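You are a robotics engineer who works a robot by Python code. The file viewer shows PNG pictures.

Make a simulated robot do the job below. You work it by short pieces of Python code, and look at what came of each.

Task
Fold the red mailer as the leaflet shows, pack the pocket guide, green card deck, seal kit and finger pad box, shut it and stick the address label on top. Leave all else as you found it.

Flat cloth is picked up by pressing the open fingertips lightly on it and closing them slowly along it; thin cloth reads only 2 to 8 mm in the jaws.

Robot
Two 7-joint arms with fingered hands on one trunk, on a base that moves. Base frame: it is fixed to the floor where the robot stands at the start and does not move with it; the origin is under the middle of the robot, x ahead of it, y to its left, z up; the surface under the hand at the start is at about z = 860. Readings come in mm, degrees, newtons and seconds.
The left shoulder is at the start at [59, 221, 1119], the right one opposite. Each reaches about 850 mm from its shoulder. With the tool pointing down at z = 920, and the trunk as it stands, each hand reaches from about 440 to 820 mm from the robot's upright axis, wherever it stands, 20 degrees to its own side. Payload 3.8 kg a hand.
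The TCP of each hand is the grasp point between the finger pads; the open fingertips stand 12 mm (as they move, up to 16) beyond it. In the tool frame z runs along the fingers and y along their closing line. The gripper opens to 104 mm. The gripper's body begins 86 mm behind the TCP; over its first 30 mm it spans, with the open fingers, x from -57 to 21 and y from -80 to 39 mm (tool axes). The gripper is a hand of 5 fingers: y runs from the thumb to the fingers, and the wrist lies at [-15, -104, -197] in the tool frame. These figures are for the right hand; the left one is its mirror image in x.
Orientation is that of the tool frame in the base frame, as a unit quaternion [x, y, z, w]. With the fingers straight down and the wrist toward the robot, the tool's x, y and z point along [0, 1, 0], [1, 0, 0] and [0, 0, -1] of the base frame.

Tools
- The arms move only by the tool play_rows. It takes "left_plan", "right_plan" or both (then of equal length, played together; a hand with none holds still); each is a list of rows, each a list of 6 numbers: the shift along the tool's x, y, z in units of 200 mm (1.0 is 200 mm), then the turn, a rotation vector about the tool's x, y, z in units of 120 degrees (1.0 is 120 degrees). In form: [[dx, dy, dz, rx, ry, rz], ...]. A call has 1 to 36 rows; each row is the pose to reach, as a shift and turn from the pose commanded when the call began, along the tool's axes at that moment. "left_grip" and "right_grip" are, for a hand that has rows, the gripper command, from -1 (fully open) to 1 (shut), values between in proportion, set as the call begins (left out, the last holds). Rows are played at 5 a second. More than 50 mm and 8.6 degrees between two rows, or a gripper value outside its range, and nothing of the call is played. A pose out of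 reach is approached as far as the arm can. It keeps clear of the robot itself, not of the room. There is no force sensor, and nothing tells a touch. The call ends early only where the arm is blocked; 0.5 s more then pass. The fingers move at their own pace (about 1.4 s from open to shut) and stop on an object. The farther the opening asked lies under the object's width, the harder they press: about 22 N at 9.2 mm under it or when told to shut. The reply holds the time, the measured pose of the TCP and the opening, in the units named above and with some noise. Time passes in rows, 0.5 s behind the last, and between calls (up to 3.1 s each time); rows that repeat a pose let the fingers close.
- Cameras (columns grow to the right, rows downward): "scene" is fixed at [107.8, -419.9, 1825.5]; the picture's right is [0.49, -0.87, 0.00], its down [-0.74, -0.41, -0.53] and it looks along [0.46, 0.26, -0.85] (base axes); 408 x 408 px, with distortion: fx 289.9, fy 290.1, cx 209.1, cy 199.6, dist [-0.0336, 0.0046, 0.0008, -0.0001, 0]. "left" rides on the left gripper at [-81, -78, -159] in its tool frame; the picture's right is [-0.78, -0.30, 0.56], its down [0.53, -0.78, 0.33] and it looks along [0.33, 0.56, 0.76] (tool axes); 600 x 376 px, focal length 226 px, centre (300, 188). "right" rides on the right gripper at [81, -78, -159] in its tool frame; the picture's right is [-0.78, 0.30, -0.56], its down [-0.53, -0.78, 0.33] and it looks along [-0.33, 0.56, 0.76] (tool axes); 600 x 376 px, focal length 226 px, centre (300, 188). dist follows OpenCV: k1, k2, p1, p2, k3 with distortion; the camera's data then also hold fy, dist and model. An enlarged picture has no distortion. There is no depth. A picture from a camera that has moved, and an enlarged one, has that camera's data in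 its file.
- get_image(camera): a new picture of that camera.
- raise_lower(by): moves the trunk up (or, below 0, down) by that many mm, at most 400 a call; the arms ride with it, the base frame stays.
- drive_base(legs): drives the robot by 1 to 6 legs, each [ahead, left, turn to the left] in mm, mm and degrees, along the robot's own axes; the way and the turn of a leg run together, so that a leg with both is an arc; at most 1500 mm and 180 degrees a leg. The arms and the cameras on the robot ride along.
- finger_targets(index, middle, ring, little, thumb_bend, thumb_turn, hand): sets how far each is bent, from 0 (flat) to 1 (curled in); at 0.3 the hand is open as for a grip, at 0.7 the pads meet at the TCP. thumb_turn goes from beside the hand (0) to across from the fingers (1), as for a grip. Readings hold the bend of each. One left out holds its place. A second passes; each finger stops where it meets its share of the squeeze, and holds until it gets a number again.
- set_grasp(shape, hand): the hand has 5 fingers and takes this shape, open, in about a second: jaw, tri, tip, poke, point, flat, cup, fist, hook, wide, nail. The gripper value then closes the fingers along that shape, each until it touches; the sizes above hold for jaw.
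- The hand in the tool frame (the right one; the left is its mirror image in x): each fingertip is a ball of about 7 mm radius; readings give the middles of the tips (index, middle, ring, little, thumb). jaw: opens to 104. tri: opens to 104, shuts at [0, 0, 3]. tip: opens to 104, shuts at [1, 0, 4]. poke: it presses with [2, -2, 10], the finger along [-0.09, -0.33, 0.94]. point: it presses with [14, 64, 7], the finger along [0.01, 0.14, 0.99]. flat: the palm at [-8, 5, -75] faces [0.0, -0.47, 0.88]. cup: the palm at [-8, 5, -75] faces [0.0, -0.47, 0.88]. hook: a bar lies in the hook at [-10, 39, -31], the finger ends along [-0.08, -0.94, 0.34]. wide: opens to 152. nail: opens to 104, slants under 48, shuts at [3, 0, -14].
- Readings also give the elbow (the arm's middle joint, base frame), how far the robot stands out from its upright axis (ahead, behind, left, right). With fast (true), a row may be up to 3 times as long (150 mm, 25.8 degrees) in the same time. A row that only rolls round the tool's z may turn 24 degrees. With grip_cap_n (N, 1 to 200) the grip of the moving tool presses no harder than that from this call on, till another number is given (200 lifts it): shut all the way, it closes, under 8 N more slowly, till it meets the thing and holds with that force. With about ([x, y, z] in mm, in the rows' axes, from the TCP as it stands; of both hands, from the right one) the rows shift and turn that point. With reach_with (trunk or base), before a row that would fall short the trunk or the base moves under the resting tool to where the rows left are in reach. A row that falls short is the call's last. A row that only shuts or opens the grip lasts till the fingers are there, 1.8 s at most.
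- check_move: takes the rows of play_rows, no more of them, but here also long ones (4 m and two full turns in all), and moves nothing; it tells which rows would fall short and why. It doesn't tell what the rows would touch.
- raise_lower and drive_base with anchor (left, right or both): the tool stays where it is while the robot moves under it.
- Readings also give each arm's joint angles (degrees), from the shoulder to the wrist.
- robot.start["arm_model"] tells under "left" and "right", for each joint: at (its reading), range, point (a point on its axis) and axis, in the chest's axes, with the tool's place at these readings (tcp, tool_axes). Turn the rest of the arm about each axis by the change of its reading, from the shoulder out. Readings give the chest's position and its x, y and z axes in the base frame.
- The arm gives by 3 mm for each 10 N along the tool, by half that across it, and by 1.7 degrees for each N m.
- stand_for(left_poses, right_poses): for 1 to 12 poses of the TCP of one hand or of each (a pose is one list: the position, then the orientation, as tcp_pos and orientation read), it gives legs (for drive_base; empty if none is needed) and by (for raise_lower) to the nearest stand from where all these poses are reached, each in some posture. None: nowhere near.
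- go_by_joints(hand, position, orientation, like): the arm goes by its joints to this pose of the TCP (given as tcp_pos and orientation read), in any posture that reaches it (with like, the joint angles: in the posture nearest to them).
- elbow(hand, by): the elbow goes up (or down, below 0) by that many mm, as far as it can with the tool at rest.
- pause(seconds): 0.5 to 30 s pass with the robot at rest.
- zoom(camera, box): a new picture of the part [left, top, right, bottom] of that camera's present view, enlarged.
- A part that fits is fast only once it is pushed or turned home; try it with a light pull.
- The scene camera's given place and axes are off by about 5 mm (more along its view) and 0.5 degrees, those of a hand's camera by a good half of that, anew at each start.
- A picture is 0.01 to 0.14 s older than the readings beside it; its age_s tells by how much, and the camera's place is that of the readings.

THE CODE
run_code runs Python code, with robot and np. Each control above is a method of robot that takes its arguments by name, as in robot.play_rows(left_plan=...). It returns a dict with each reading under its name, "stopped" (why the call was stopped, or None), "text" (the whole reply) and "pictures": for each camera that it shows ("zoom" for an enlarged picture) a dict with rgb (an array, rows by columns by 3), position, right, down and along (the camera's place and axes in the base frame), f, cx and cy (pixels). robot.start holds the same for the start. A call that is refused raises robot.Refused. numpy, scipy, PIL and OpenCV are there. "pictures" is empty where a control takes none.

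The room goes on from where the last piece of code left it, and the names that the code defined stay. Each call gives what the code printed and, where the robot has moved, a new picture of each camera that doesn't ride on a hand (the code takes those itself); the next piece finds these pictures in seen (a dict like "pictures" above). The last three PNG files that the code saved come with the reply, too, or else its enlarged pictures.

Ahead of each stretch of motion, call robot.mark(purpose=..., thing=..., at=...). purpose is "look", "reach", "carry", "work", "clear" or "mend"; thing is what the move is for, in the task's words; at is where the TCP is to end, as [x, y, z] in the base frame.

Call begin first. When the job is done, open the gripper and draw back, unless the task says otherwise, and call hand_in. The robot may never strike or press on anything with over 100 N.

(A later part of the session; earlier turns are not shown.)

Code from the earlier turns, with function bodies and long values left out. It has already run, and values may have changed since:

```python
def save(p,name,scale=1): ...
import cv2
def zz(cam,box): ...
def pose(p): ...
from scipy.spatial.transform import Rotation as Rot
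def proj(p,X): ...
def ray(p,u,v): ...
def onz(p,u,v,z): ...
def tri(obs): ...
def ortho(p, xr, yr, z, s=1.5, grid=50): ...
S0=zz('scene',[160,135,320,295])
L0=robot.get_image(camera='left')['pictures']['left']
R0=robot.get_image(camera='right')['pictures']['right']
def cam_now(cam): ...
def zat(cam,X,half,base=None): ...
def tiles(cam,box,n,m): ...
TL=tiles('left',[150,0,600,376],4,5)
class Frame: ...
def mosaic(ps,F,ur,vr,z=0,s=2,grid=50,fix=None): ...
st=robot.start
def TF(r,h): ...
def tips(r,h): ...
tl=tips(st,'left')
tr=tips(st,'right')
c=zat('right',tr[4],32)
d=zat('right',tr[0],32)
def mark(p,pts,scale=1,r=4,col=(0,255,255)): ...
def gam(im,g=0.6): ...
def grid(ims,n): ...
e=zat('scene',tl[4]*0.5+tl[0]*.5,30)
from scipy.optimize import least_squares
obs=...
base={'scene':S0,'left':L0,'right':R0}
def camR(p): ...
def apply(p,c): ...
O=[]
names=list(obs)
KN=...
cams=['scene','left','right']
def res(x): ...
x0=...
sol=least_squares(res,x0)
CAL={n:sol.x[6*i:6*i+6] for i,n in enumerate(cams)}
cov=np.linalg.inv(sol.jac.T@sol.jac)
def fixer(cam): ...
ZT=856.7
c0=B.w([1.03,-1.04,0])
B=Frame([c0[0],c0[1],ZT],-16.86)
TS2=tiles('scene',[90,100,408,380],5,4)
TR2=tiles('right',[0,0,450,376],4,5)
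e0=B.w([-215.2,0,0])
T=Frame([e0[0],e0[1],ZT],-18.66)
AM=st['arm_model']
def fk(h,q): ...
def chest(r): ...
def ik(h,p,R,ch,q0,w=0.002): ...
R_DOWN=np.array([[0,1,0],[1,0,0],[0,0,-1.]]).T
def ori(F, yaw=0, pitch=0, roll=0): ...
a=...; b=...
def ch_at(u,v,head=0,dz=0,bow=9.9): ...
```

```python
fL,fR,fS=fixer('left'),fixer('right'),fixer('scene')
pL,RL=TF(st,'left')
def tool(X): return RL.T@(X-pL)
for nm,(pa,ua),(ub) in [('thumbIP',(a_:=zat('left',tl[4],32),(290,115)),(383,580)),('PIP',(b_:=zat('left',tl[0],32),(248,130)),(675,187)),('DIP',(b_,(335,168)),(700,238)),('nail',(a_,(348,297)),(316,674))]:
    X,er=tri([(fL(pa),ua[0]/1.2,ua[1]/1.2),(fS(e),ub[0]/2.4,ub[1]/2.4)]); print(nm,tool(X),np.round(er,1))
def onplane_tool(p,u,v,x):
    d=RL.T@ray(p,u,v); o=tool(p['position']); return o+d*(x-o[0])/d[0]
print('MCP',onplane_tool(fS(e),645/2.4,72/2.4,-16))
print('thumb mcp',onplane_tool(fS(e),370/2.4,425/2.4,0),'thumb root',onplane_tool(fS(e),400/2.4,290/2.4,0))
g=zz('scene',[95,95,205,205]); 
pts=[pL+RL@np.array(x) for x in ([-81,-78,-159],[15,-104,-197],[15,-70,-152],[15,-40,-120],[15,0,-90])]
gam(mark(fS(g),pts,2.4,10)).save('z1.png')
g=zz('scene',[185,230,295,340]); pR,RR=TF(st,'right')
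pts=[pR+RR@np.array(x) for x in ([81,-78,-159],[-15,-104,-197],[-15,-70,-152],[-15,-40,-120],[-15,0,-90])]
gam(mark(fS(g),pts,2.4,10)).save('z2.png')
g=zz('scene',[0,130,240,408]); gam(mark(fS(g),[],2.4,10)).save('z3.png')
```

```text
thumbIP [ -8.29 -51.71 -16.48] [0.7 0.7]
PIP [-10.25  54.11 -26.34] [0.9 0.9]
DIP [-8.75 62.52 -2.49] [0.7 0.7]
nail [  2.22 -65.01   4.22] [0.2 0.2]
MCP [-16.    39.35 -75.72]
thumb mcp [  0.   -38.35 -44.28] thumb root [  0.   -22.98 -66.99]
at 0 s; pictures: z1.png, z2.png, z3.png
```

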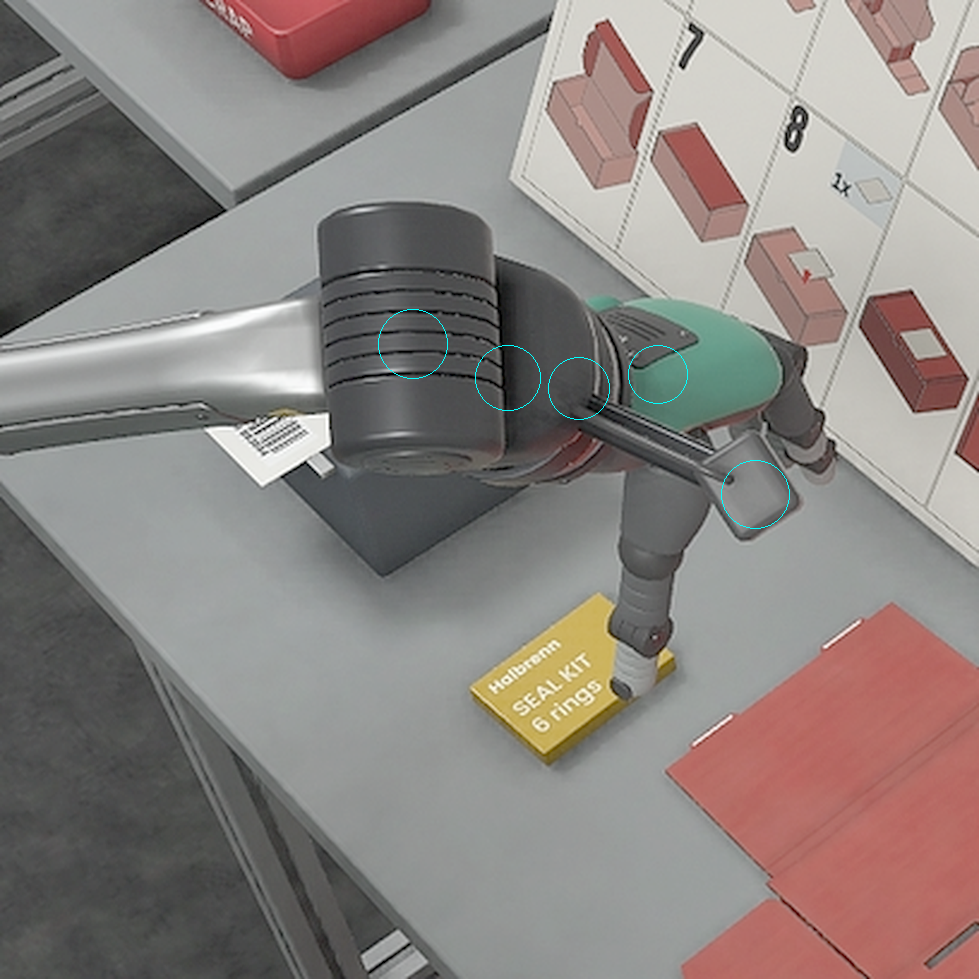

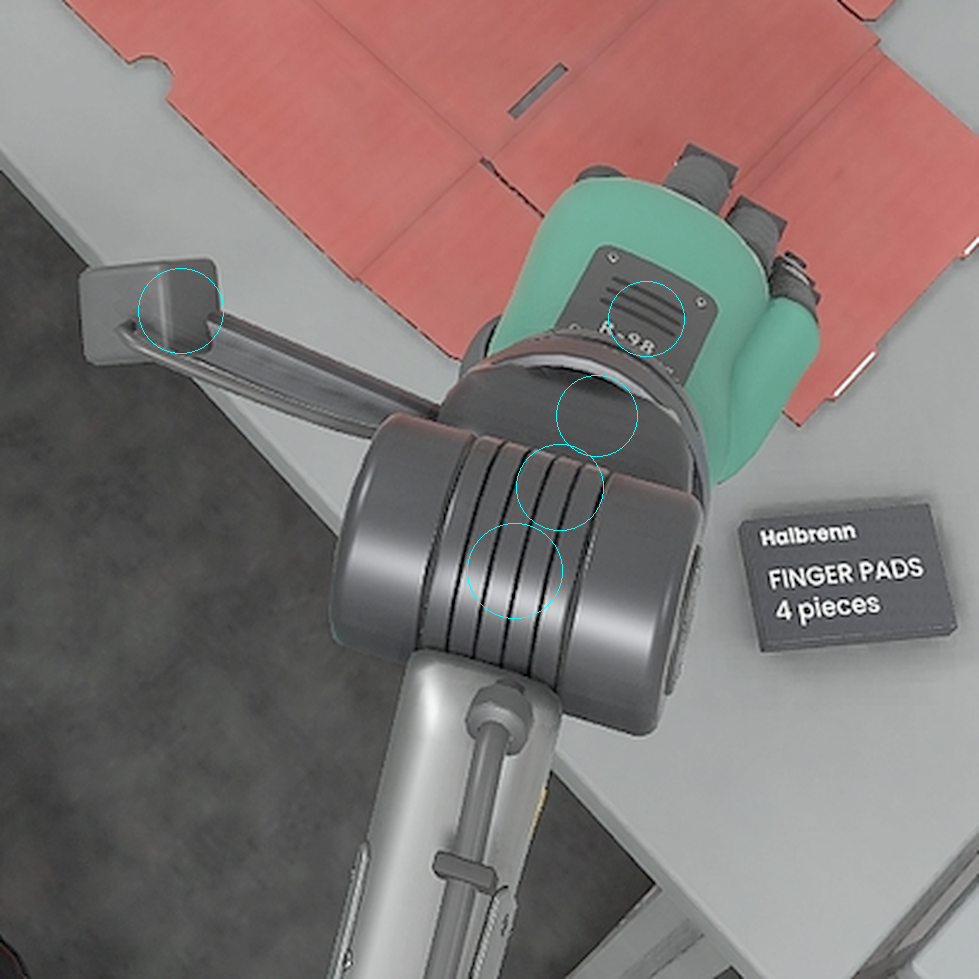

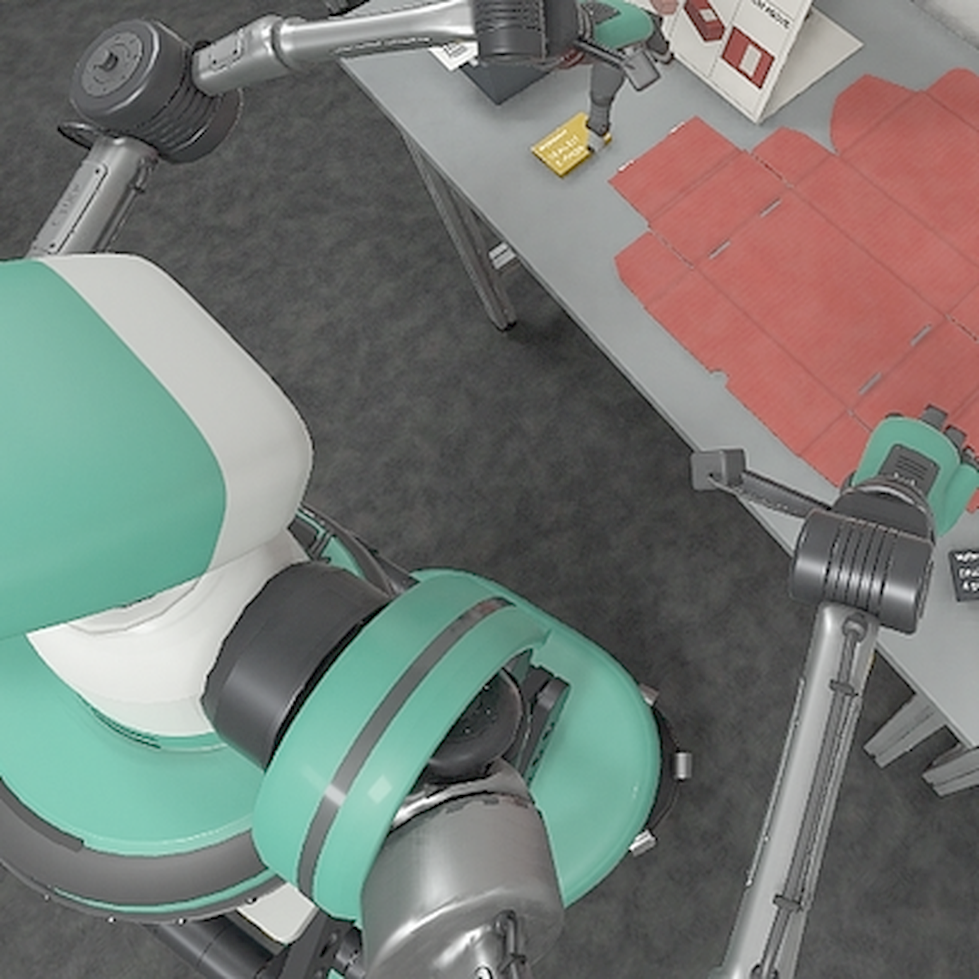

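```python
CMD={}; LAST={'r':st}; LOG=[]
def sync(r,hands=('left','right')):
    for h in hands: CMD[h]=TF(r,h)
def show(r,hands=('left','right'),F=None):
    F=F or T
    print('t',r['t'],'stopped',r['stopped'])
    for h in hands:
        p,R=TF(r,h); d=p-CMD[h][0]; a=np.degrees(Rot.from_matrix(R@CMD[h][1].T).as_rotvec())
        print(h,'tcp',F.l(p).round(1),'lag',(F.R.T@d).round(1),'rot',(F.R.T@a).round(1),'w',r[h+'_grip_width'],'q',np.round(r[h+'_joint angles']))
def did(r,resync=()):
    LAST['r']=r; LOG.append(r); sync(r,resync); return r
def legs_to(r,u,v,head=0):
    x,y,hd=r['robot x, y, heading']; P=T.w([u,v,0]); d=Rot.from_euler('z',-hd,degrees=True).apply([P[0]-x,P[1]-y,0])
    turn=T.th+head-hd; a=np.radians(turn)
    if abs(a)>1e-3:
        M=np.array([[np.sin(a),-(1-np.cos(a))],[1-np.cos(a),np.sin(a)]])/a; d=np.linalg.solve(M,d[:2])
    return [[float(d[0]),float(d[1]),float(turn)]]
lg=legs_to(st,-460,15); print(lg)
robot.mark(purpose='reach',thing='red mailer',at=[540,-205,1093])
r=did(robot.drive_base(legs=lg),('left','right')); print(r['text'])
r=did(robot.raise_lower(by=120),('left','right')); print(r['text']); show(r)
print(T.l(np.r_[r['robot x, y, heading'][:2],ZT]))
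```

```text
[[-23.87871976136033, -11.17925865787137, -18.46]]
t: 1.8
left_tcp_pos: [521.9, -217.6, 1093.6]
left_orientation: [0.813, 0.583, 0.0, -0.001]
left_grip_width: 103.4
left_shape: jaw
left_bend: [0.3, 0.3, 0.3, 0.3, 0.3, 0.97]
left_fingertips: [[-5.7, 58.4, 2.4], [10.9, 59.2, 4.2], [27.9, 60.0, 0.7], [43.6, 57.0, -18.7], [-0.9, -59.0, 1.9]]
left_joint angles: [112.5, 15.4, -77.7, 80.9, -114.0, 91.3, -117.3]
left_elbow: [384.5, 141.6, 1187.8]
right_tcp_pos: [182.6, -493.5, 1082.5]
right_orientation: [0.813, 0.583, 0.0, 0.001]
right_grip_width: 103.9
right_shape: jaw
right_bend: [0.3, 0.3, 0.3, 0.3, 0.3, 0.97]
right_fingertips: [[5.5, 58.1, 3.1], [-10.8, 59.1, 3.6], [-27.5, 59.4, -0.1], [-43.2, 56.6, -19.2], [1.1, -58.9, 1.2]]
right_joint angles: [63.7, 132.7, -35.1, 131.3, 116.9, -56.3, 13.3]
right_elbow: [-240.9, -409.2, 1250.6]
trunk travel left (down, up): [-200.0, 256.0]
robot x, y, heading: [-27.5, -6.2, -18.9]
stands out: [662.0, 365.0, 355.0, 520.0]
chest position: [-8.1, -15.0, 1126.9]
chest axes: [[0.9332, -0.3157, -0.1716], [0.3205, 0.9473, 0.0004], [0.1624, -0.0554, 0.9852]]
t: 3.8
left_tcp_pos: [522.6, -218.2, 1211.8]
left_orientation: [0.812, 0.583, -0.001, 0.002]
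left_grip_width: 103.4
left_shape: jaw
left_bend: [0.3, 0.3, 0.3, 0.3, 0.3, 0.97]
left_fingertips: [[-5.7, 58.4, 2.4], [10.9, 59.2, 4.2], [27.9, 60.0, 0.7], [43.6, 57.0, -18.7], [-0.9, -59.0, 1.9]]
left_joint angles: [110.0, 12.9, -86.4, 72.0, -108.2, 83.1, -120.3]
left_elbow: [344.5, 140.2, 1333.9]
right_tcp_pos: [183.9, -492.0, 1201.0]
right_orientation: [0.812, 0.584, 0.0, -0.002]
right_grip_width: 103.9
right_shape: jaw
right_bend: [0.3, 0.3, 0.3, 0.3, 0.3, 0.97]
right_fingertips: [[5.5, 58.1, 3.1], [-10.8, 59.1, 3.6], [-27.5, 59.4, -0.1], [-43.2, 56.6, -19.2], [1.1, -58.9, 1.2]]
right_joint angles: [59.4, 118.0, -35.4, 127.3, 104.6, -64.2, 20.6]
right_elbow: [-245.9, -447.7, 1334.3]
trunk travel left (down, up): [-320.0, 136.0]
robot x, y, heading: [-27.4, -6.2, -18.9]
stands out: [664.0, 364.0, 355.0, 560.0]
chest position: [-39.4, -4.1, 1249.4]
chest axes: [[0.9462, -0.3196, -0.0515], [0.32, 0.9474, 0.0002], [0.0487, -0.0167, 0.9987]]
t 3.8 stopped None
left tcp [128.7 -12.8 355.1] lag [0. 0. 0.] rot [0. 0. 0.] w 103.4 q [ 110.   13.  -86.   72. -108.   83. -120.]
right tcp [-104.6 -380.6  344.3] lag [0. 0. 0.] rot [0. 0. 0.] w 103.9 q [ 59. 118. -35. 127. 105. -64.  21.]
[-460.19   12.07    0.  ]
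at 4 s; pictures: scene
```

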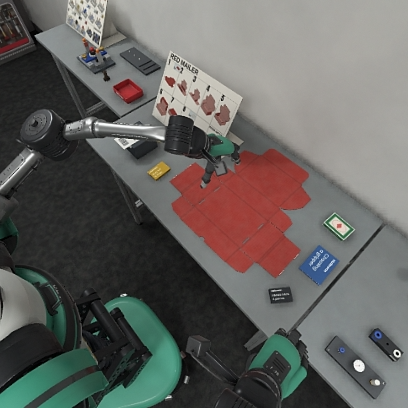

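```python
VIEWS=[('scene',TS2),('left',TL),('right',TR2)]
VIEWS.append(('left',tiles('left',[150,0,600,376],4,4))); VIEWS.append(('right',tiles('right',[0,0,450,376],4,4)))
ch=chest(LAST['r'])
rng_=np.random.default_rng(0)
def natural(h,p,R,ch,n=14):
    out=[]; rg=np.array(AM[h]['range'],float); cp,cR=ch; pl=cR.T@(p-cp); Rl=cR.T@R
    mid=rg.mean(1); half=(rg[:,1]-rg[:,0])/2
    def f(q):
        a,b,_=fk(h,q); return np.r_[(a-pl),Rot.from_matrix(b@Rl.T).as_rotvec()*200,((q-mid)/half)**3*1.0,(q[1]-40)/200]
    for k in range(n):
        q0=rng_.uniform(rg[:,0]*.7+mid*.3,rg[:,1]*.7+mid*.3)
        s=least_squares(f,q0,bounds=(rg[:,0]+1,rg[:,1]-1),max_nfev=60)
        if np.linalg.norm(s.fun[:6])<1 and not any(np.abs(s.x-o[1]).max()<25 for o in out): out.append((s.cost,s.x))
    return sorted(out,key=lambda o:o[0])
ROD=np.array([10,104,-22.])
def mir(h,x): x=np.array(x,float); x[0]*=(-1 if h=='left' else 1); return x
def at(h,F,P,o,pt=(0,0,0)):
    R=ori(F,*o) if not isinstance(o,np.ndarray) else o
    return F.w(P)-R@mir(h,pt),R
import time; t0=time.time()
for nm,h,P,o,pt in [('drag0','left',[190,7,12],(-15,0),(0,0,0)),('drag1','left',[20,19,12],(-15,20),(0,0,0)),('hold','left',[45,50,12],(-70,0),(0,0,0)),('Lside0','left',[-20,280,-15],(-50,-10),ROD),('Lear','left',[135,190,40],(-90,0),ROD),('Lin','left',[45,100,30],(-80,-35),ROD),
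   ('scoop','right',[250,-110,12],(80,-8),ROD),('lidup','right',[90,-60,150],(80,0),ROD),('front0','right',[-90,-30,-15],(40,-10),ROD),('side0','right',[-20,-245,-15],(50,-10),ROD),('hold','right',[45,-20,12],(70,0),(0,0,0))]:
    p,R=at(h,T,P,o,pt)
    for c_,q in natural(h,p,R,ch,8)[:3]:
        el=T.l(ch[1]@fk(h,q)[2][3]+ch[0]); print(nm,h,round(c_,2),q.round(),'elbow',el.round())
print(time.time()-t0)
```

```text
drag0 left 0.06 [ 66.   8. -74.  51.  42. -50.  35.] elbow [-166.  243.  267.]
drag0 left 0.29 [  80.    8. -104.   51. -117.   40. -134.] elbow [-148.  244.  320.]
drag1 left 0.03 [ 34.  33. -67. 110.  -8. -59.  65.] elbow [-288.  368.  175.]
drag1 left 0.03 [ 11.  17. -41. 110. -12. -55.  37.] elbow [-373.  300.  112.]
hold left 0.02 [ 47.  30. -55.  85.  70. -61. -33.] elbow [-237.  355.  210.]
hold left 0.26 [  57.   34.  -70.   85. -101.   52.  150.] elbow [-219.  373.  249.]
Lside0 left 0.04 [ -7.  70. -10. 105.  82. -54. -39.] elbow [-422.  504.  282.]
Lside0 left 0.2 [ 24.  83. -50. 105. -87.  41. 142.] elbow [-393.  518.  343.]
Lside0 left 0.2 [ -2.  76. -19. 105. -94.  49. 142.] elbow [-411.  512.  307.]
Lin left 0.09 [ 82.  38. -90.  83.  83. -80. -34.] elbow [-188.  387.  342.]
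Lin left 0.29 [  89.   37. -100.   83.  -91.   75.  146.] elbow [-184.  385.  368.]
Lin left 0.33 [  69.   36.  -72.   83. -108.   89.  144.] elbow [-198.  381.  298.]
lidup right 0.06 [ 63.  43. -55.  78.  96. -76. -55.] elbow [-225. -393.  291.]
lidup right 0.1 [ 76.  47. -75.  78. -71.  67. 123.] elbow [-221. -406.  334.]
lidup right 0.95 [119. -19. 146.  78.  83.  75.  52.] elbow [-169. -133.  494.]
front0 right 0.2 [ 31.  62. -69. 133.  32. -60.  33.] elbow [-346. -455.  252.]
front0 right 0.23 [ -6.  41. -29. 133.  26. -74.   7.] elbow [-442. -390.  159.]
front0 right 0.62 [  56.   63.  -95.  133. -148.   54. -136.] elbow [-308. -459.  294.]
side0 right 0.04 [ -6.  68. -10. 107.  78. -56. -36.] elbow [-422. -479.  272.]
side0 right 0.04 [ 19.  81. -44. 107.  89. -43. -34.] elbow [-394. -496.  333.]
side0 right 0.07 [ -7.  39.   9. 107.  60. -80. -46.] elbow [-441. -399.  166.]
hold right 0.02 [ 53.  31. -64.  85.  74. -56. -30.] elbow [-223. -340.  231.]
hold right 0.27 [  45.   28.  -53.   85. -113.   62.  148.] elbow [-237. -325.  204.]
hold right 0.28 [ 64.  34. -79.  85. -97.  47. 152.] elbow [-206. -352.  270.]
24.91204571723938
at 4 s; pictures: 161_zoom.png, 162_zoom.png, 163_zoom.png
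```

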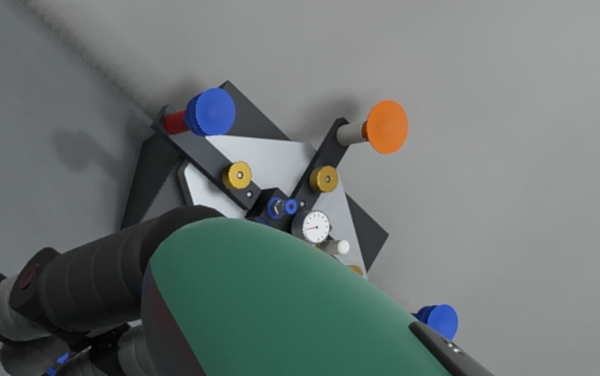

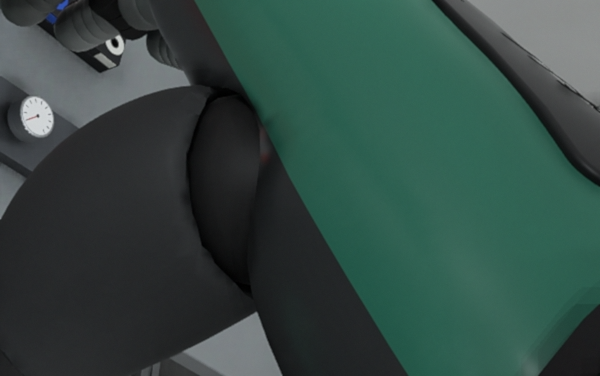

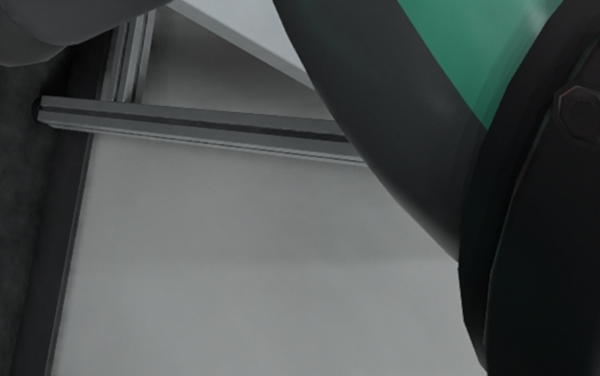

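```python
from scipy.spatial.transform import Slerp
def quat(R): return Rot.from_matrix(R).as_quat().tolist()
def dense(start,wps,round_=0.0):
    # polyline through wps with rounded corners, as dense samples
    P=[start[0]]+[w[0] for w in wps]; Rs=Rot.from_matrix([start[1]]+[w[1] for w in wps])
    n=len(P); sl=Slerp(np.arange(n),Rs); s=np.linspace(0,n-1,(n-1)*40+1)
    X=np.stack([np.interp(s,np.arange(n),np.array(P)[:,k]) for k in range(3)],1)
    if round_>0:
        P=np.array(P)
        for i in range(1,n-1):
            la=np.linalg.norm(P[i]-P[i-1]); lb=np.linalg.norm(P[i+1]-P[i])
            if min(la,lb)<1: continue
            fa=min(.5,round_/la); fb=min(.5,round_/lb)
            A=P[i]+(P[i-1]-P[i])*fa; C=P[i]+(P[i+1]-P[i])*fb
            m=(s>=i-fa)&(s<=i+fb); t=((s[m]-(i-fa))/(fa+fb))[:,None]
            X[m]=(1-t)**2*A+2*t*(1-t)*P[i]+t*t*C
    return X,sl(s)
def cost(X,R,step,ang):
    d=np.linalg.norm(np.diff(X,axis=0),axis=1)/step
    a=np.degrees((R[1:]*R[:-1].inv()).magnitude())/ang
    return np.r_[0,np.cumsum(np.maximum(np.maximum(d,a),1e-9))]
def plan(left=None,right=None,step=30,ang=7.5,round_=0,ease=True,nmin=1,together=False):
    D={h:dense(CMD[h],w,round_) for h,w in (('left',left),('right',right)) if w}
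    C={h:cost(*D[h],step,ang) for h in D}
    if together and len(D)==2:
        c=np.r_[0,np.cumsum(np.maximum(np.diff(C['left']),np.diff(C['right'])))]; C={h:c for h in D}
    L=max(c[-1] for c in C.values()); n=max(nmin,int(np.ceil(L+(1 if ease and L>1.5 else 0))))
    w=np.ones(n)
    if ease and n>=3: w[0]=.6; w[-1]=.4
    f=np.cumsum(w)/w.sum(); out={}
    for h in D:
        X,R=D[h]; idx=np.interp(f*C[h][-1],C[h],np.arange(len(X)))
        pos=np.stack([np.interp(idx,np.arange(len(X)),X[:,k]) for k in range(3)],1)
        out[h]=list(zip(pos,Slerp(np.arange(len(X)),R)(np.clip(idx,0,len(X)-1)).as_matrix()))
    return out
def rows_of(h,ps):
    p0,R0=CMD[h]
    return [np.r_[R0.T@(p-p0)/200,np.degrees(Rot.from_matrix(R0.T@R).as_rotvec())/120].tolist() for p,R in ps]
def check(pl):
    r=robot.check_move(**{h+'_plan':rows_of(h,ps[:36]) for h,ps in pl.items()}); print('check:',r['text'][:600]); return r
def play(pl,lg=None,rg=None,quiet=False,**kw):
    n=len(next(iter(pl.values())))
    for i in range(0,n,36):
        a={h+'_plan':rows_of(h,ps[i:i+36]) for h,ps in pl.items()}
        if lg is not None and i==0: a['left_grip']=lg
        if rg is not None and i==0: a['right_grip']=rg
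        r=did(robot.play_rows(**a,**kw))
        for h,ps in pl.items(): CMD[h]=ps[i:i+36][-1]
        if r['stopped']:
            print('STOPPED',r['text']); show(r); sync(r,tuple(pl)); return r
    if not quiet: show(r)
    return r
def move(left=None,right=None,lg=None,rg=None,step=30,ang=7.5,round_=0,nmin=1,together=False,quiet=False,ease=True,**kw):
    return play(plan(left,right,step,ang,round_,ease,nmin,together),lg,rg,quiet,**kw)
def gv(w): return float(np.clip(1-2*w/104,-1,1))
def mk(purpose,thing,pose_): robot.mark(purpose=purpose,thing=thing,at=[round(float(x),1) for x in pose_[0]])
hov=at('left',T,[185,-3,130],(-15,0))
mk('reach','red mailer',hov)
r=did(robot.go_by_joints(hand='left',position=hov[0].tolist(),orientation=quat(hov[1]),like=[66,8,-74,60,42,-60,35]))
CMD['left']=hov; show(r); print(r['text'])
VIEWS.append(('left',tiles('left',[150,0,600,376],4,4)))
save(cam_now('left'),'z1.png',2)
```

```text
t 8.4 stopped None
left tcp [185.2  -2.9 129.8] lag [ 0.2  0.1 -0.2] rot [0. 0. 0.] w 103.5 q [ 72.  10. -66.  63.  42. -66.  34.]
right tcp [-104.5 -381.3  345. ] lag [ 0.  -0.7  0.7] rot [-0.   0.  -0.1] w 103.9 q [ 60. 118. -36. 127. 104. -64.  21.]
t: 8.4
left_tcp_pos: [579.3, -226.9, 986.5]
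left_orientation: [0.881, 0.472, 0.0, 0.0]
left_grip_width: 103.5
left_shape: jaw
left_bend: [0.3, 0.3, 0.3, 0.3, 0.3, 0.97]
left_fingertips: [[-5.7, 58.4, 2.4], [10.9, 59.2, 4.2], [27.9, 60.0, 0.7], [43.6, 57.0, -18.7], [-0.9, -59.0, 1.9]]
left_joint angles: [72.0, 10.2, -65.9, 62.8, 42.4, -66.1, 34.4]
left_elbow: [339.9, 129.9, 1153.4]
right_tcp_pos: [183.7, -492.7, 1201.7]
right_orientation: [0.812, 0.583, 0.0, -0.002]
right_grip_width: 103.9
right_shape: jaw
right_bend: [0.3, 0.3, 0.3, 0.3, 0.3, 0.97]
right_fingertips: [[5.5, 58.1, 3.1], [-10.8, 59.1, 3.6], [-27.5, 59.4, -0.1], [-43.2, 56.6, -19.2], [1.1, -58.9, 1.2]]
right_joint angles: [59.7, 117.7, -35.7, 127.2, 104.4, -64.5, 20.6]
right_elbow: [-237.4, -446.6, 1334.4]
trunk travel left (down, up): [-320.0, 136.0]
robot x, y, heading: [-27.4, -6.2, -18.9]
stands out: [721.0, 364.0, 355.0, 561.0]
chest position: [-39.6, -1.7, 1249.7]
chest axes: [[0.9462, -0.3196, -0.0502], [0.32, 0.9474, 0.0002], [0.0475, -0.0163, 0.9987]]
at 8 s; pictures: scene, z1.png
```

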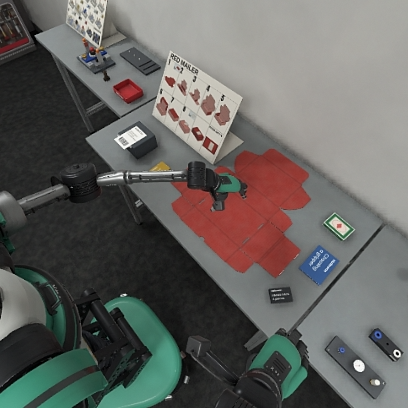

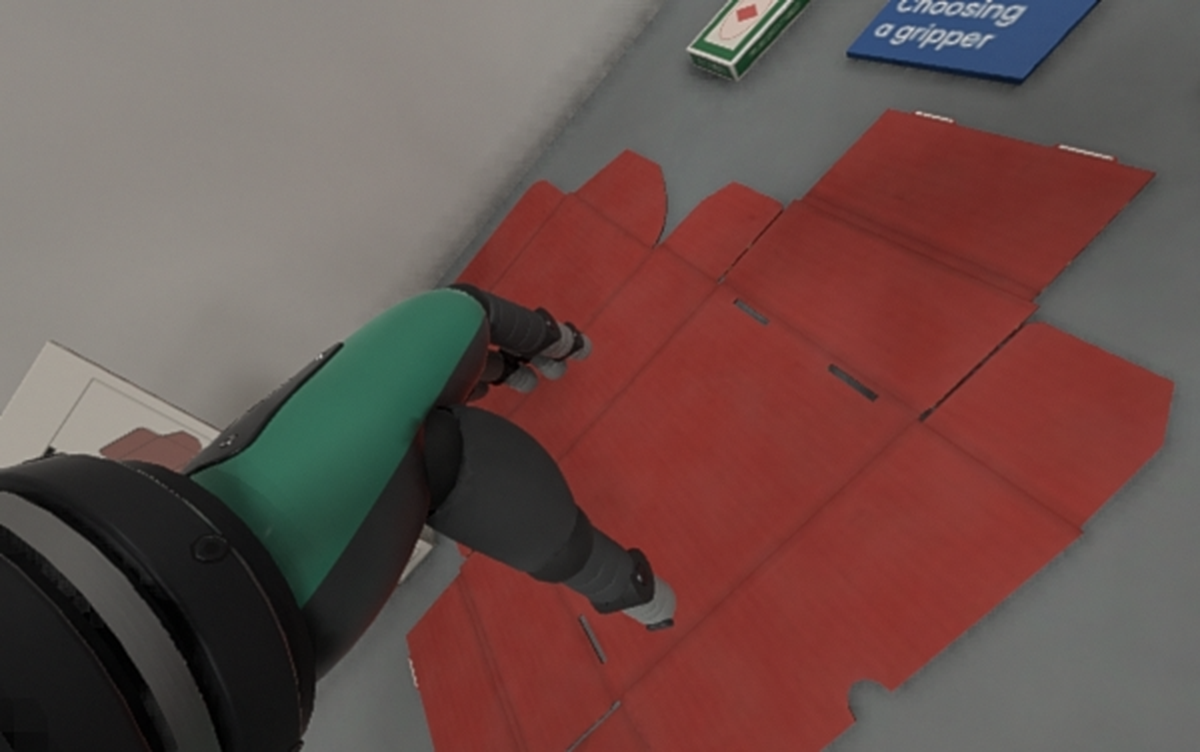

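```python
DISP0=zz('scene',[105,110,185,190]); save(DISP0,'z1.png',2.4)
VIEWS.append(('scene',tiles('scene',[150,130,330,310],3,3)))
feat=[(41,115),(-41,115),(41,-115),(-41,-115),(274,177),(274,-177),(305,111),(305,-111),(135,191),(135,-191),(-133,191),(-133,-191),(-152,0),(72,277),(72,-277),(-71,277),(-71,-277),(365,98),(365,-98),(155,118),(155,-118),(-79,195),(-79,-195),(81,195),(81,-195)]
def redness(im):
    a=np.asarray(im).astype(np.float32); r=(a[...,0]-a[...,1])/(a[...,0]+a[...,1]+30); return np.clip(r/0.36,0,1), (a.sum(2)>0)
def patch(cam,ps,u,v,h): return redness(mosaic(ps,B,(u-h,u+h),(v-h,v+h),z=1.6,s=4,grid=0,fix=fixer(cam)))
O2=[]
for fi,(u,v) in enumerate(feat):
    ref=None
    for vi in (2,1,0):
        t,ok=patch(*VIEWS[vi],u,v,20)
        if ok.all() and 0.1<t.mean()<0.98 and not (vi==2 and v<-250 and u>0): ref=t; break
    if ref is None: continue
    for vi,(cam,ps) in enumerate(VIEWS):
        im,ok=patch(cam,ps,u,v,26)
        if ok.mean()<0.98: continue
        m=cv2.matchTemplate(im,ref,cv2.TM_CCOEFF_NORMED); _,mx,_,(cx,cy)=cv2.minMaxLoc(m)
        if mx<0.9 or cx in(0,48) or cy in (0,48): continue
        P=B.w([u-(cy-24)/4,v-(cx-24)/4,1.6]); q=fixer(cam)(ps[0]); O2.append((fi,cam,ps[0],proj(q,P),vi))
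print(len(O2),[sum(o[4]==i for o in O2) for i in range(len(VIEWS))])
def res2(x):
    C={n:x[6*i:6*i+6] for i,n in enumerate(cams)}; z0=x[18]; X=x[19:19+2*len(feat)].reshape(-1,2); V=x[19+2*len(feat):].reshape(-1,6); r=[]
    Q={}
    for fi,cam,p,uv,vi in O2:
        if vi not in Q: Q[vi]=apply(p,C[cam]+(V[vi] if cam!='scene' else 0))
        q=Q[vi]; P=np.r_[X[fi],z0]; r+=list((proj(q,P)-uv)*np.linalg.norm(P-q['position'])/q['f']/0.4)
    for cam,p,uv,P in KN:
        q=apply(p,C[cam]); r+=list((proj(q,P)-uv)*np.linalg.norm(P-q['position'])/q['f']/(1.0 if cam!='scene' else 1.5))
    r+=list(C['scene']/[4,4,7,.4,.4,.4])+list(C['left']/[2,2,3,.3,.3,.3])+list(C['right']/[2,2,3,.3,.3,.3])
    r+=list((V/[.4,.4,.4,.08,.08,.08]).ravel())+list(((X-X0)/30).ravel())
    return np.array(r)
X0=np.array([B.w([u,v,0])[:2] for u,v in feat])
s2=least_squares(res2,np.r_[np.concatenate([CAL[n] for n in cams]),858.3,X0.ravel(),np.zeros(6*len(VIEWS))],loss='soft_l1')
print(s2.cost,s2.x[:18].reshape(3,6),s2.x[18],np.sqrt(np.diag(np.linalg.inv(s2.jac.T@s2.jac)))[18:21])
print((s2.x[19:19+2*len(feat)].reshape(-1,2)-X0).round(1).T)
```

```text
120 [22, 13, 20, 21, 14, 9, 21]
21.063611108639755 [[-0.71 -0.61  0.85 -0.51 -0.27  0.19]
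 [ 1.75  2.65  1.84  0.25  0.28  0.04]
 [-0.8  -1.11 -0.92 -0.04  0.11  0.3 ]] 861.7721759842609 [1.71 1.24 0.79]
[[-1.8 -1.2 -1.7 -1.4 -3.2 -3.4 -3.2 -3.3 -2.4 -2.6 -0.8 -0.8 -0.5 -2.7 -2.4 -1.5 -1.3 -3.6 -3.6 -2.2 -2.4 -1.  -1.  -2.  -2.2]
 [-1.3 -1.3  0.2  0.4 -2.   0.1 -1.6 -0.3 -2.1  0.4 -1.9  0.8 -0.3 -2.7  0.8 -2.7  1.3 -1.7 -0.4 -1.4  0.1 -1.9  0.8 -2.   0.6]]
at 8 s; pictures: z1.png
```

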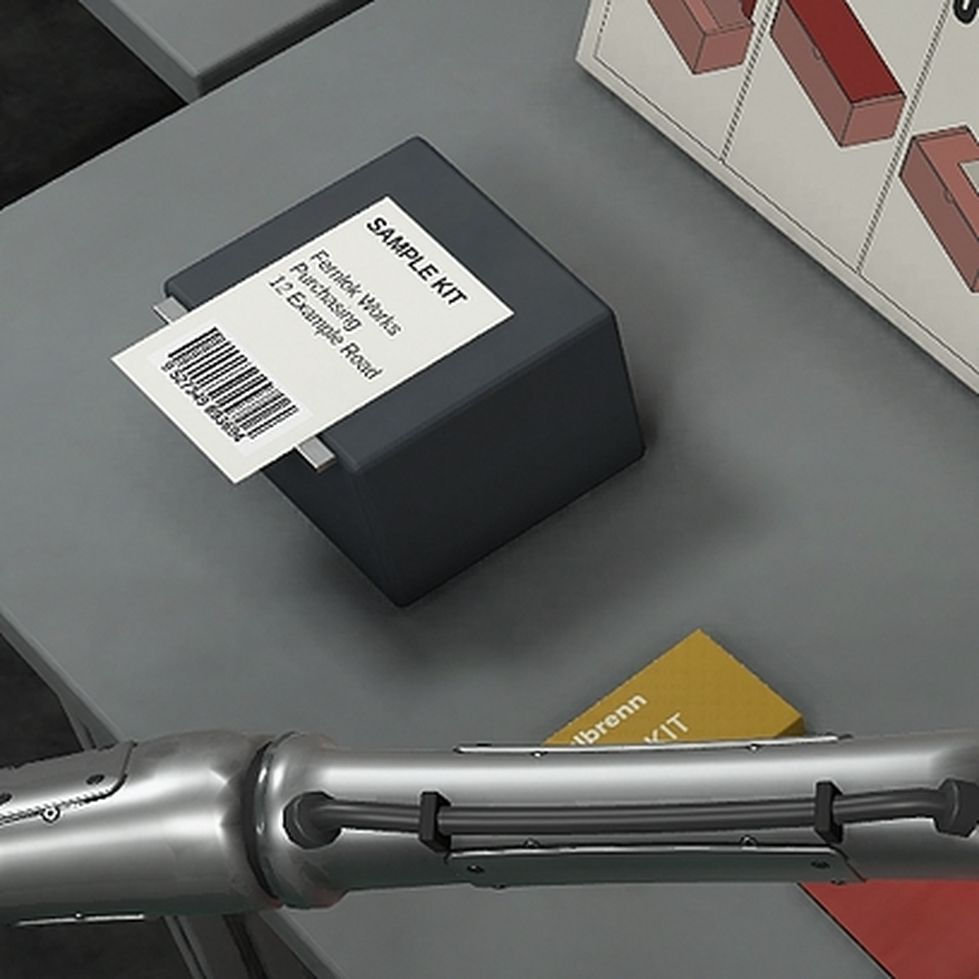

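```python
CAL={n:s2.x[6*i:6*i+6] for i,n in enumerate(cams)}
ZT=860.1
B=Frame([B.o[0]-1.5,B.o[1]-0.45,ZT],-16.88); T=Frame([T.o[0]-0.3,T.o[1]-0.2,ZT],-18.66)
print('blank in T',T.l(B.o))
for vi in (1,3):
    im=np.asarray(mosaic(VIEWS[vi][1],T,(-15,15),(-200,300),s=4,grid=0,fix=fixer('left'))).astype(float).mean(2)
    for v in (-150,-50,50,150,250):
        col=im[:,int((300-v)*4)-10:int((300-v)*4)+10].mean(1); g=np.diff(col); print(vi,v,round(15-(g.argmin()+1)/4,1),round(g.min()),end=' | ')
print()
L1=at('left',T,[193,-5,26],(-15,0))
R1=at('right',T,[40,-330,150],(55,-8),ROD)
pl=plan(left=[L1],right=[R1],step=35); check(pl)
mk('reach','red mailer',L1)
r=play(pl,lg=gv(75)); print(r['left_fingertips'],r['left_bend'])
print(T.l(tips(r,'left')))
```

```text
blank in T [214.04   6.14   0.  ]
1 -150 14.8 0 | 1 -50 14.8 0 | 1 50 -0.8 -61 | 1 150 -0.5 -38 | 1 250 0.0 -27 | 3 -150 -0.5 -42 | 3 -50 -0.2 -33 | 3 50 0.0 -30 | 3 150 0.2 -29 | 3 250 1.2 -26 | 
check: every row is in reach
left fingertips at the last pose, as now bent (base frame): [[631.0, -269.0, 883.0], [641.0, -255.0, 882.0], [651.0, -242.0, 886.0], [657.0, -227.0, 905.0], [537.0, -199.0, 884.0]]
right fingertips at the last pose, as now bent (base frame): [[299.0, -525.0, 994.0], [310.0, -538.0, 993.0], [321.0, -552.0, 997.0], [330.0, -563.0, 1016.0], [210.0, -598.0, 1011.0]]
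t 11.3 stopped None
left tcp [191.7  -6.   26.2] lag [-1.3 -1.   0.2] rot [ 0.  -0.2 -0. ] w 73.1 q [ 65.   5. -68.  50.  38. -54.  32.]
right tcp [ -12.8 -425.3  145.5] lag [-0.2 -2.7  2.8] rot [ 0.1 -0.3 -0.1] w 103.9 q [ 52.  82. -50.  89. 108. -71. -54.]
[[-5.8, 45.2, 4.0], [11.2, 44.6, 3.5], [27.2, 45.2, 0.0], [42.2, 45.5, -13.5], [-0.1, -44.6, 3.3]] [0.41, 0.41, 0.41, 0.42, 0.42, 0.99]
[[233.82 -23.35  22.32]
 [237.65  -6.77  22.83]
 [242.37   8.52  26.34]
 [246.51  22.93  39.86]
 [148.57   5.45  22.78]]
at 11 s; pictures: scene
```

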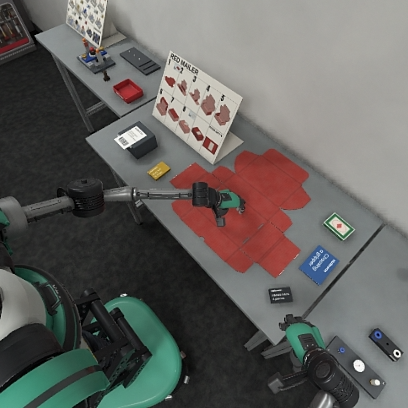

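```python
mk('reach','red mailer',R1)
r=did(robot.finger_targets(index=0.05,middle=1,ring=1,little=1,thumb_bend=0.55,thumb_turn=1,hand='right')); show(r); print(r['right_fingertips'],r['right_bend'])
L2=at('left',T,[193,-5,10],(-15,0))
mk('work','red mailer',L2)
r=move(left=[L2],step=8); print(r['left_fingertips'],r['left_bend']); print(T.l(tips(r,'left')))
g=robot.get_image(camera='left'); print(g.keys()); pl_=g['pictures']['left']
tl=tips(r,'left'); tr=tips(r,'right')
A=zat('left',tl[4],40); Bq=zat('left',tl[0],40); C=zat('scene',T.w([-10,-400,170]),40)
gam(grid([mark(fL(A),tl,1.2,7),mark(fL(Bq),tl,1.2,7)],2)).save('z1.png')
gam(mark(fS(C),tr,2,7)).save('z2.png'); gam(mark(fR(cam_now('right')),tr,2,7)).save('z3.png')
```

```text
t 12.6 stopped None
left tcp [191.8  -6.   26.2] lag [-1.2 -1.   0.2] rot [ 0.  0. -0.] w 73.1 q [ 65.   5. -68.  50.  38. -54.  32.]
right tcp [ -12.8 -425.3  145.5] lag [-0.2 -2.7  2.8] rot [ 0.1 -0.3 -0.1] w 81.3 q [ 52.  82. -50.  89. 108. -71. -54.]
[[8.8, 67.9, -1.6], [-10.4, 16.7, -0.5], [-28.8, 16.4, 0.2], [-45.6, 18.4, -9.0], [0.4, -27.6, 3.0]] [0.22, 0.65, 0.63, 0.6, 0.49, 1.0]
t 13.7 stopped None
left tcp [192.7  -6.5  14.3] lag [-0.3 -1.5  4.3] rot [-0.2 -0.4 -0.1] w 72.7 q [ 66.   4. -70.  48.  39. -51.  33.]
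right tcp [ -12.  -425.4  146.3] lag [ 0.7 -2.8  3.6] rot [ 0.1 -0.4 -0.1] w 90.3 q [ 52.  82. -50.  89. 108. -71. -54.]
[[-5.8, 45.2, 4.0], [10.7, 43.9, 2.7], [27.2, 45.2, 0.0], [42.2, 45.5, -13.5], [-0.5, -45.8, 2.9]] [0.41, 0.42, 0.41, 0.42, 0.42, 0.99]
[[234.82 -23.94  10.67]
 [237.86  -7.67  11.93]
 [243.41   7.93  14.61]
 [247.51  22.39  28.08]
 [148.35   4.94  11.03]]
dict_keys(['stopped', 'text', 'taken', 'pictures'])
at 14 s; pictures: scene, z1.png, z2.png, z3.png
```

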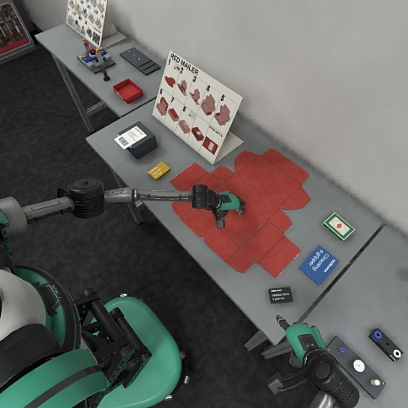

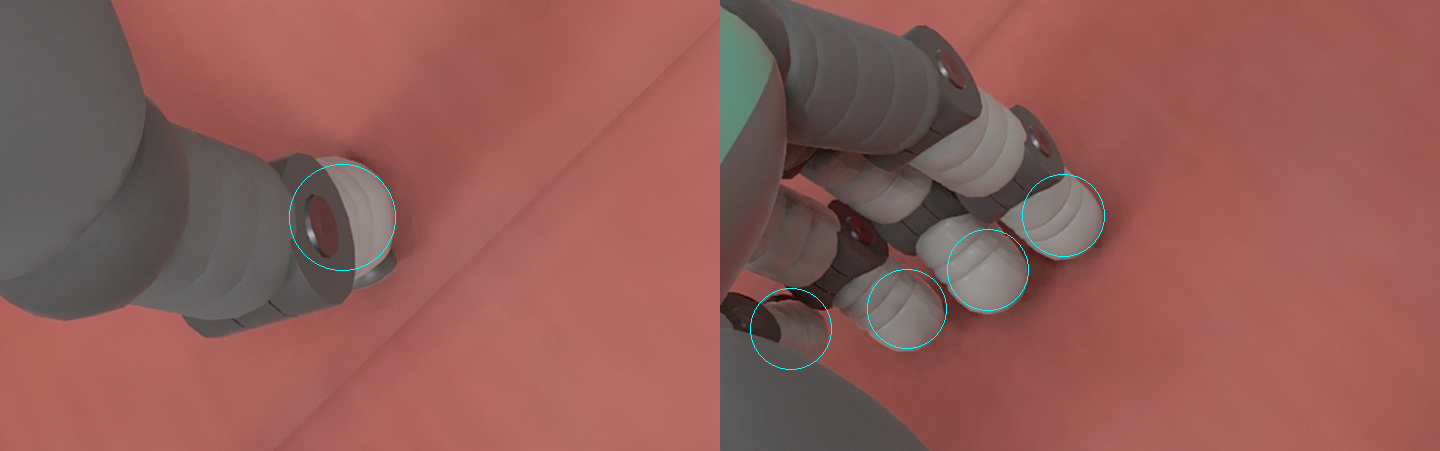

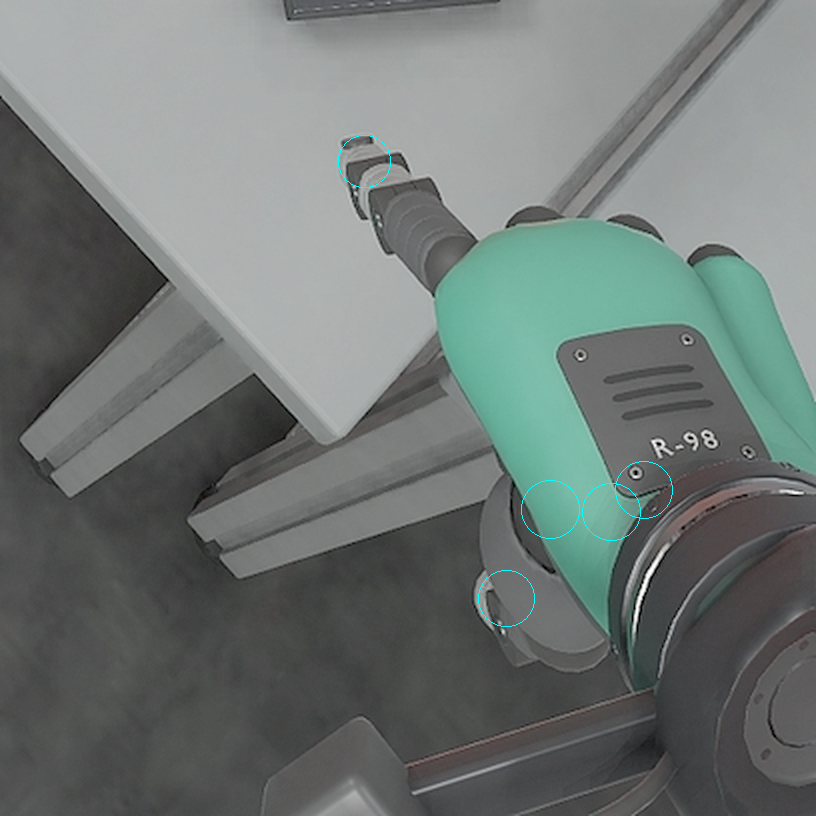

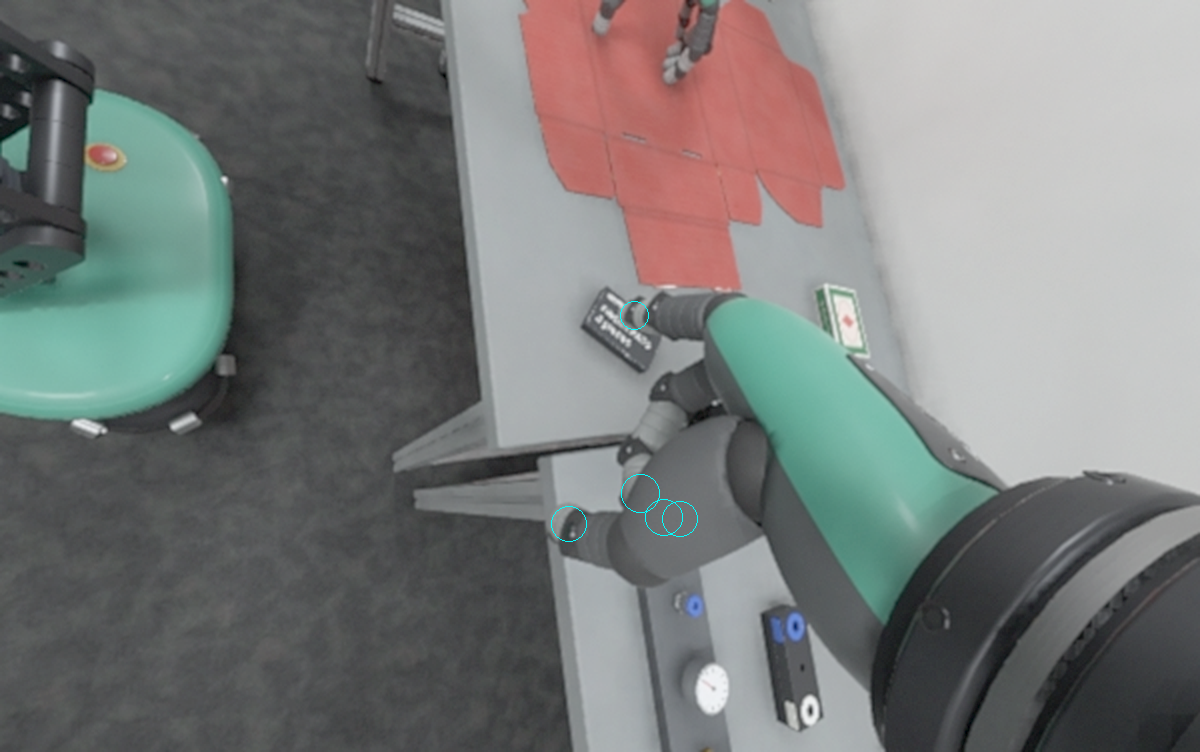

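```python
print(r['right_fingertips'],r['right_bend'])
def rigid(pose_,Fa,Fb):
    return Fb.w(Fa.l(pose_[0])), Fb.R@Fa.R.T@pose_[1]
def boxframe(u,v,yaw):
    return Frame(T.w([u,v,0]),T.th+yaw)
def up(pose_,dz): return pose_[0]+[0,0,dz],pose_[1]
L2b=up(L2,1.2)
wps=[rigid(L2b,B,boxframe(205,17,1.2)),rigid(L2b,B,boxframe(150,19,0)),rigid(L2b,B,boxframe(45,19,0))]
mk('carry','red mailer',wps[-1])
r=move(left=wps,step=14,round_=15); print(r['left_fingertips']); print(T.l(tips(r,'left')));print(r['right_fingertips'],r['right_bend'])
def top(cam,F,ur,vr,z=1.7,s=2,n=3,grid_=50):
    p=fixer(cam)(cam_now(cam)); H,W=p['rgb'].shape[:2]
    U,V=np.meshgrid(np.linspace(*ur,15),np.linspace(*vr,15)); P=F.w(np.stack([U,V,np.full_like(U,z)],-1)).reshape(-1,3)
    P=P[((P-p['position'])@p['along'])>20]; uv=proj(p,P); uv=np.clip(uv,[0,0],[W,H])
    ts=tiles(cam,[*uv.min(0),*uv.max(0)],n,n)
    return mosaic(ts,F,ur,vr,z=z,s=s,grid=grid_,fix=fixer(cam))
top('scene',T,(-150,450),(-380,380),s=1.8).save('z1.png')
top('right',T,(-150,450),(-380,380),s=1.8).save('z2.png')
```

```text
[[8.7, 76.6, -6.4], [-8.8, -14.5, -26.1], [-24.3, -16.3, -22.7], [-34.7, -12.1, -19.6], [0.4, -27.6, 3.0]] [0.16, 0.84, 0.82, 0.78, 0.56, 1.0]
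t 17.0 stopped None
left tcp [24.5  8.2 13.2] lag [ 0.9 -0.4  2. ] rot [-0.1 -0.8  0.2] w 74.5 q [ 52.  28. -73. 101.  24. -69.  56.]
right tcp [ -11.3 -426.4  145.4] lag [ 1.3 -3.8  2.7] rot [ 0.1 -0.3 -0.1] w 108.4 q [ 52.  82. -50.  89. 108. -71. -54.]
[[-5.8, 45.2, 4.0], [11.6, 45.7, 4.8], [27.2, 45.2, 0.0], [42.2, 45.5, -13.5], [-0.5, -45.8, 2.9]]
[[ 66.26 -10.3    9.84]
 [ 71.71   6.23   9.07]
 [ 75.61  21.34  13.89]
 [ 79.99  35.66  27.42]
 [-19.46  20.73   9.64]]
[[11.1, 93.0, -19.0], [-9.5, -7.7, -56.6], [-24.1, -9.4, -62.7], [-33.2, -18.3, -50.8], [0.4, -27.6, 3.0]] [0.02, 1.0, 1.0, 0.92, 0.58, 0.99]
at 17 s; pictures: scene, z1.png, z2.png
```

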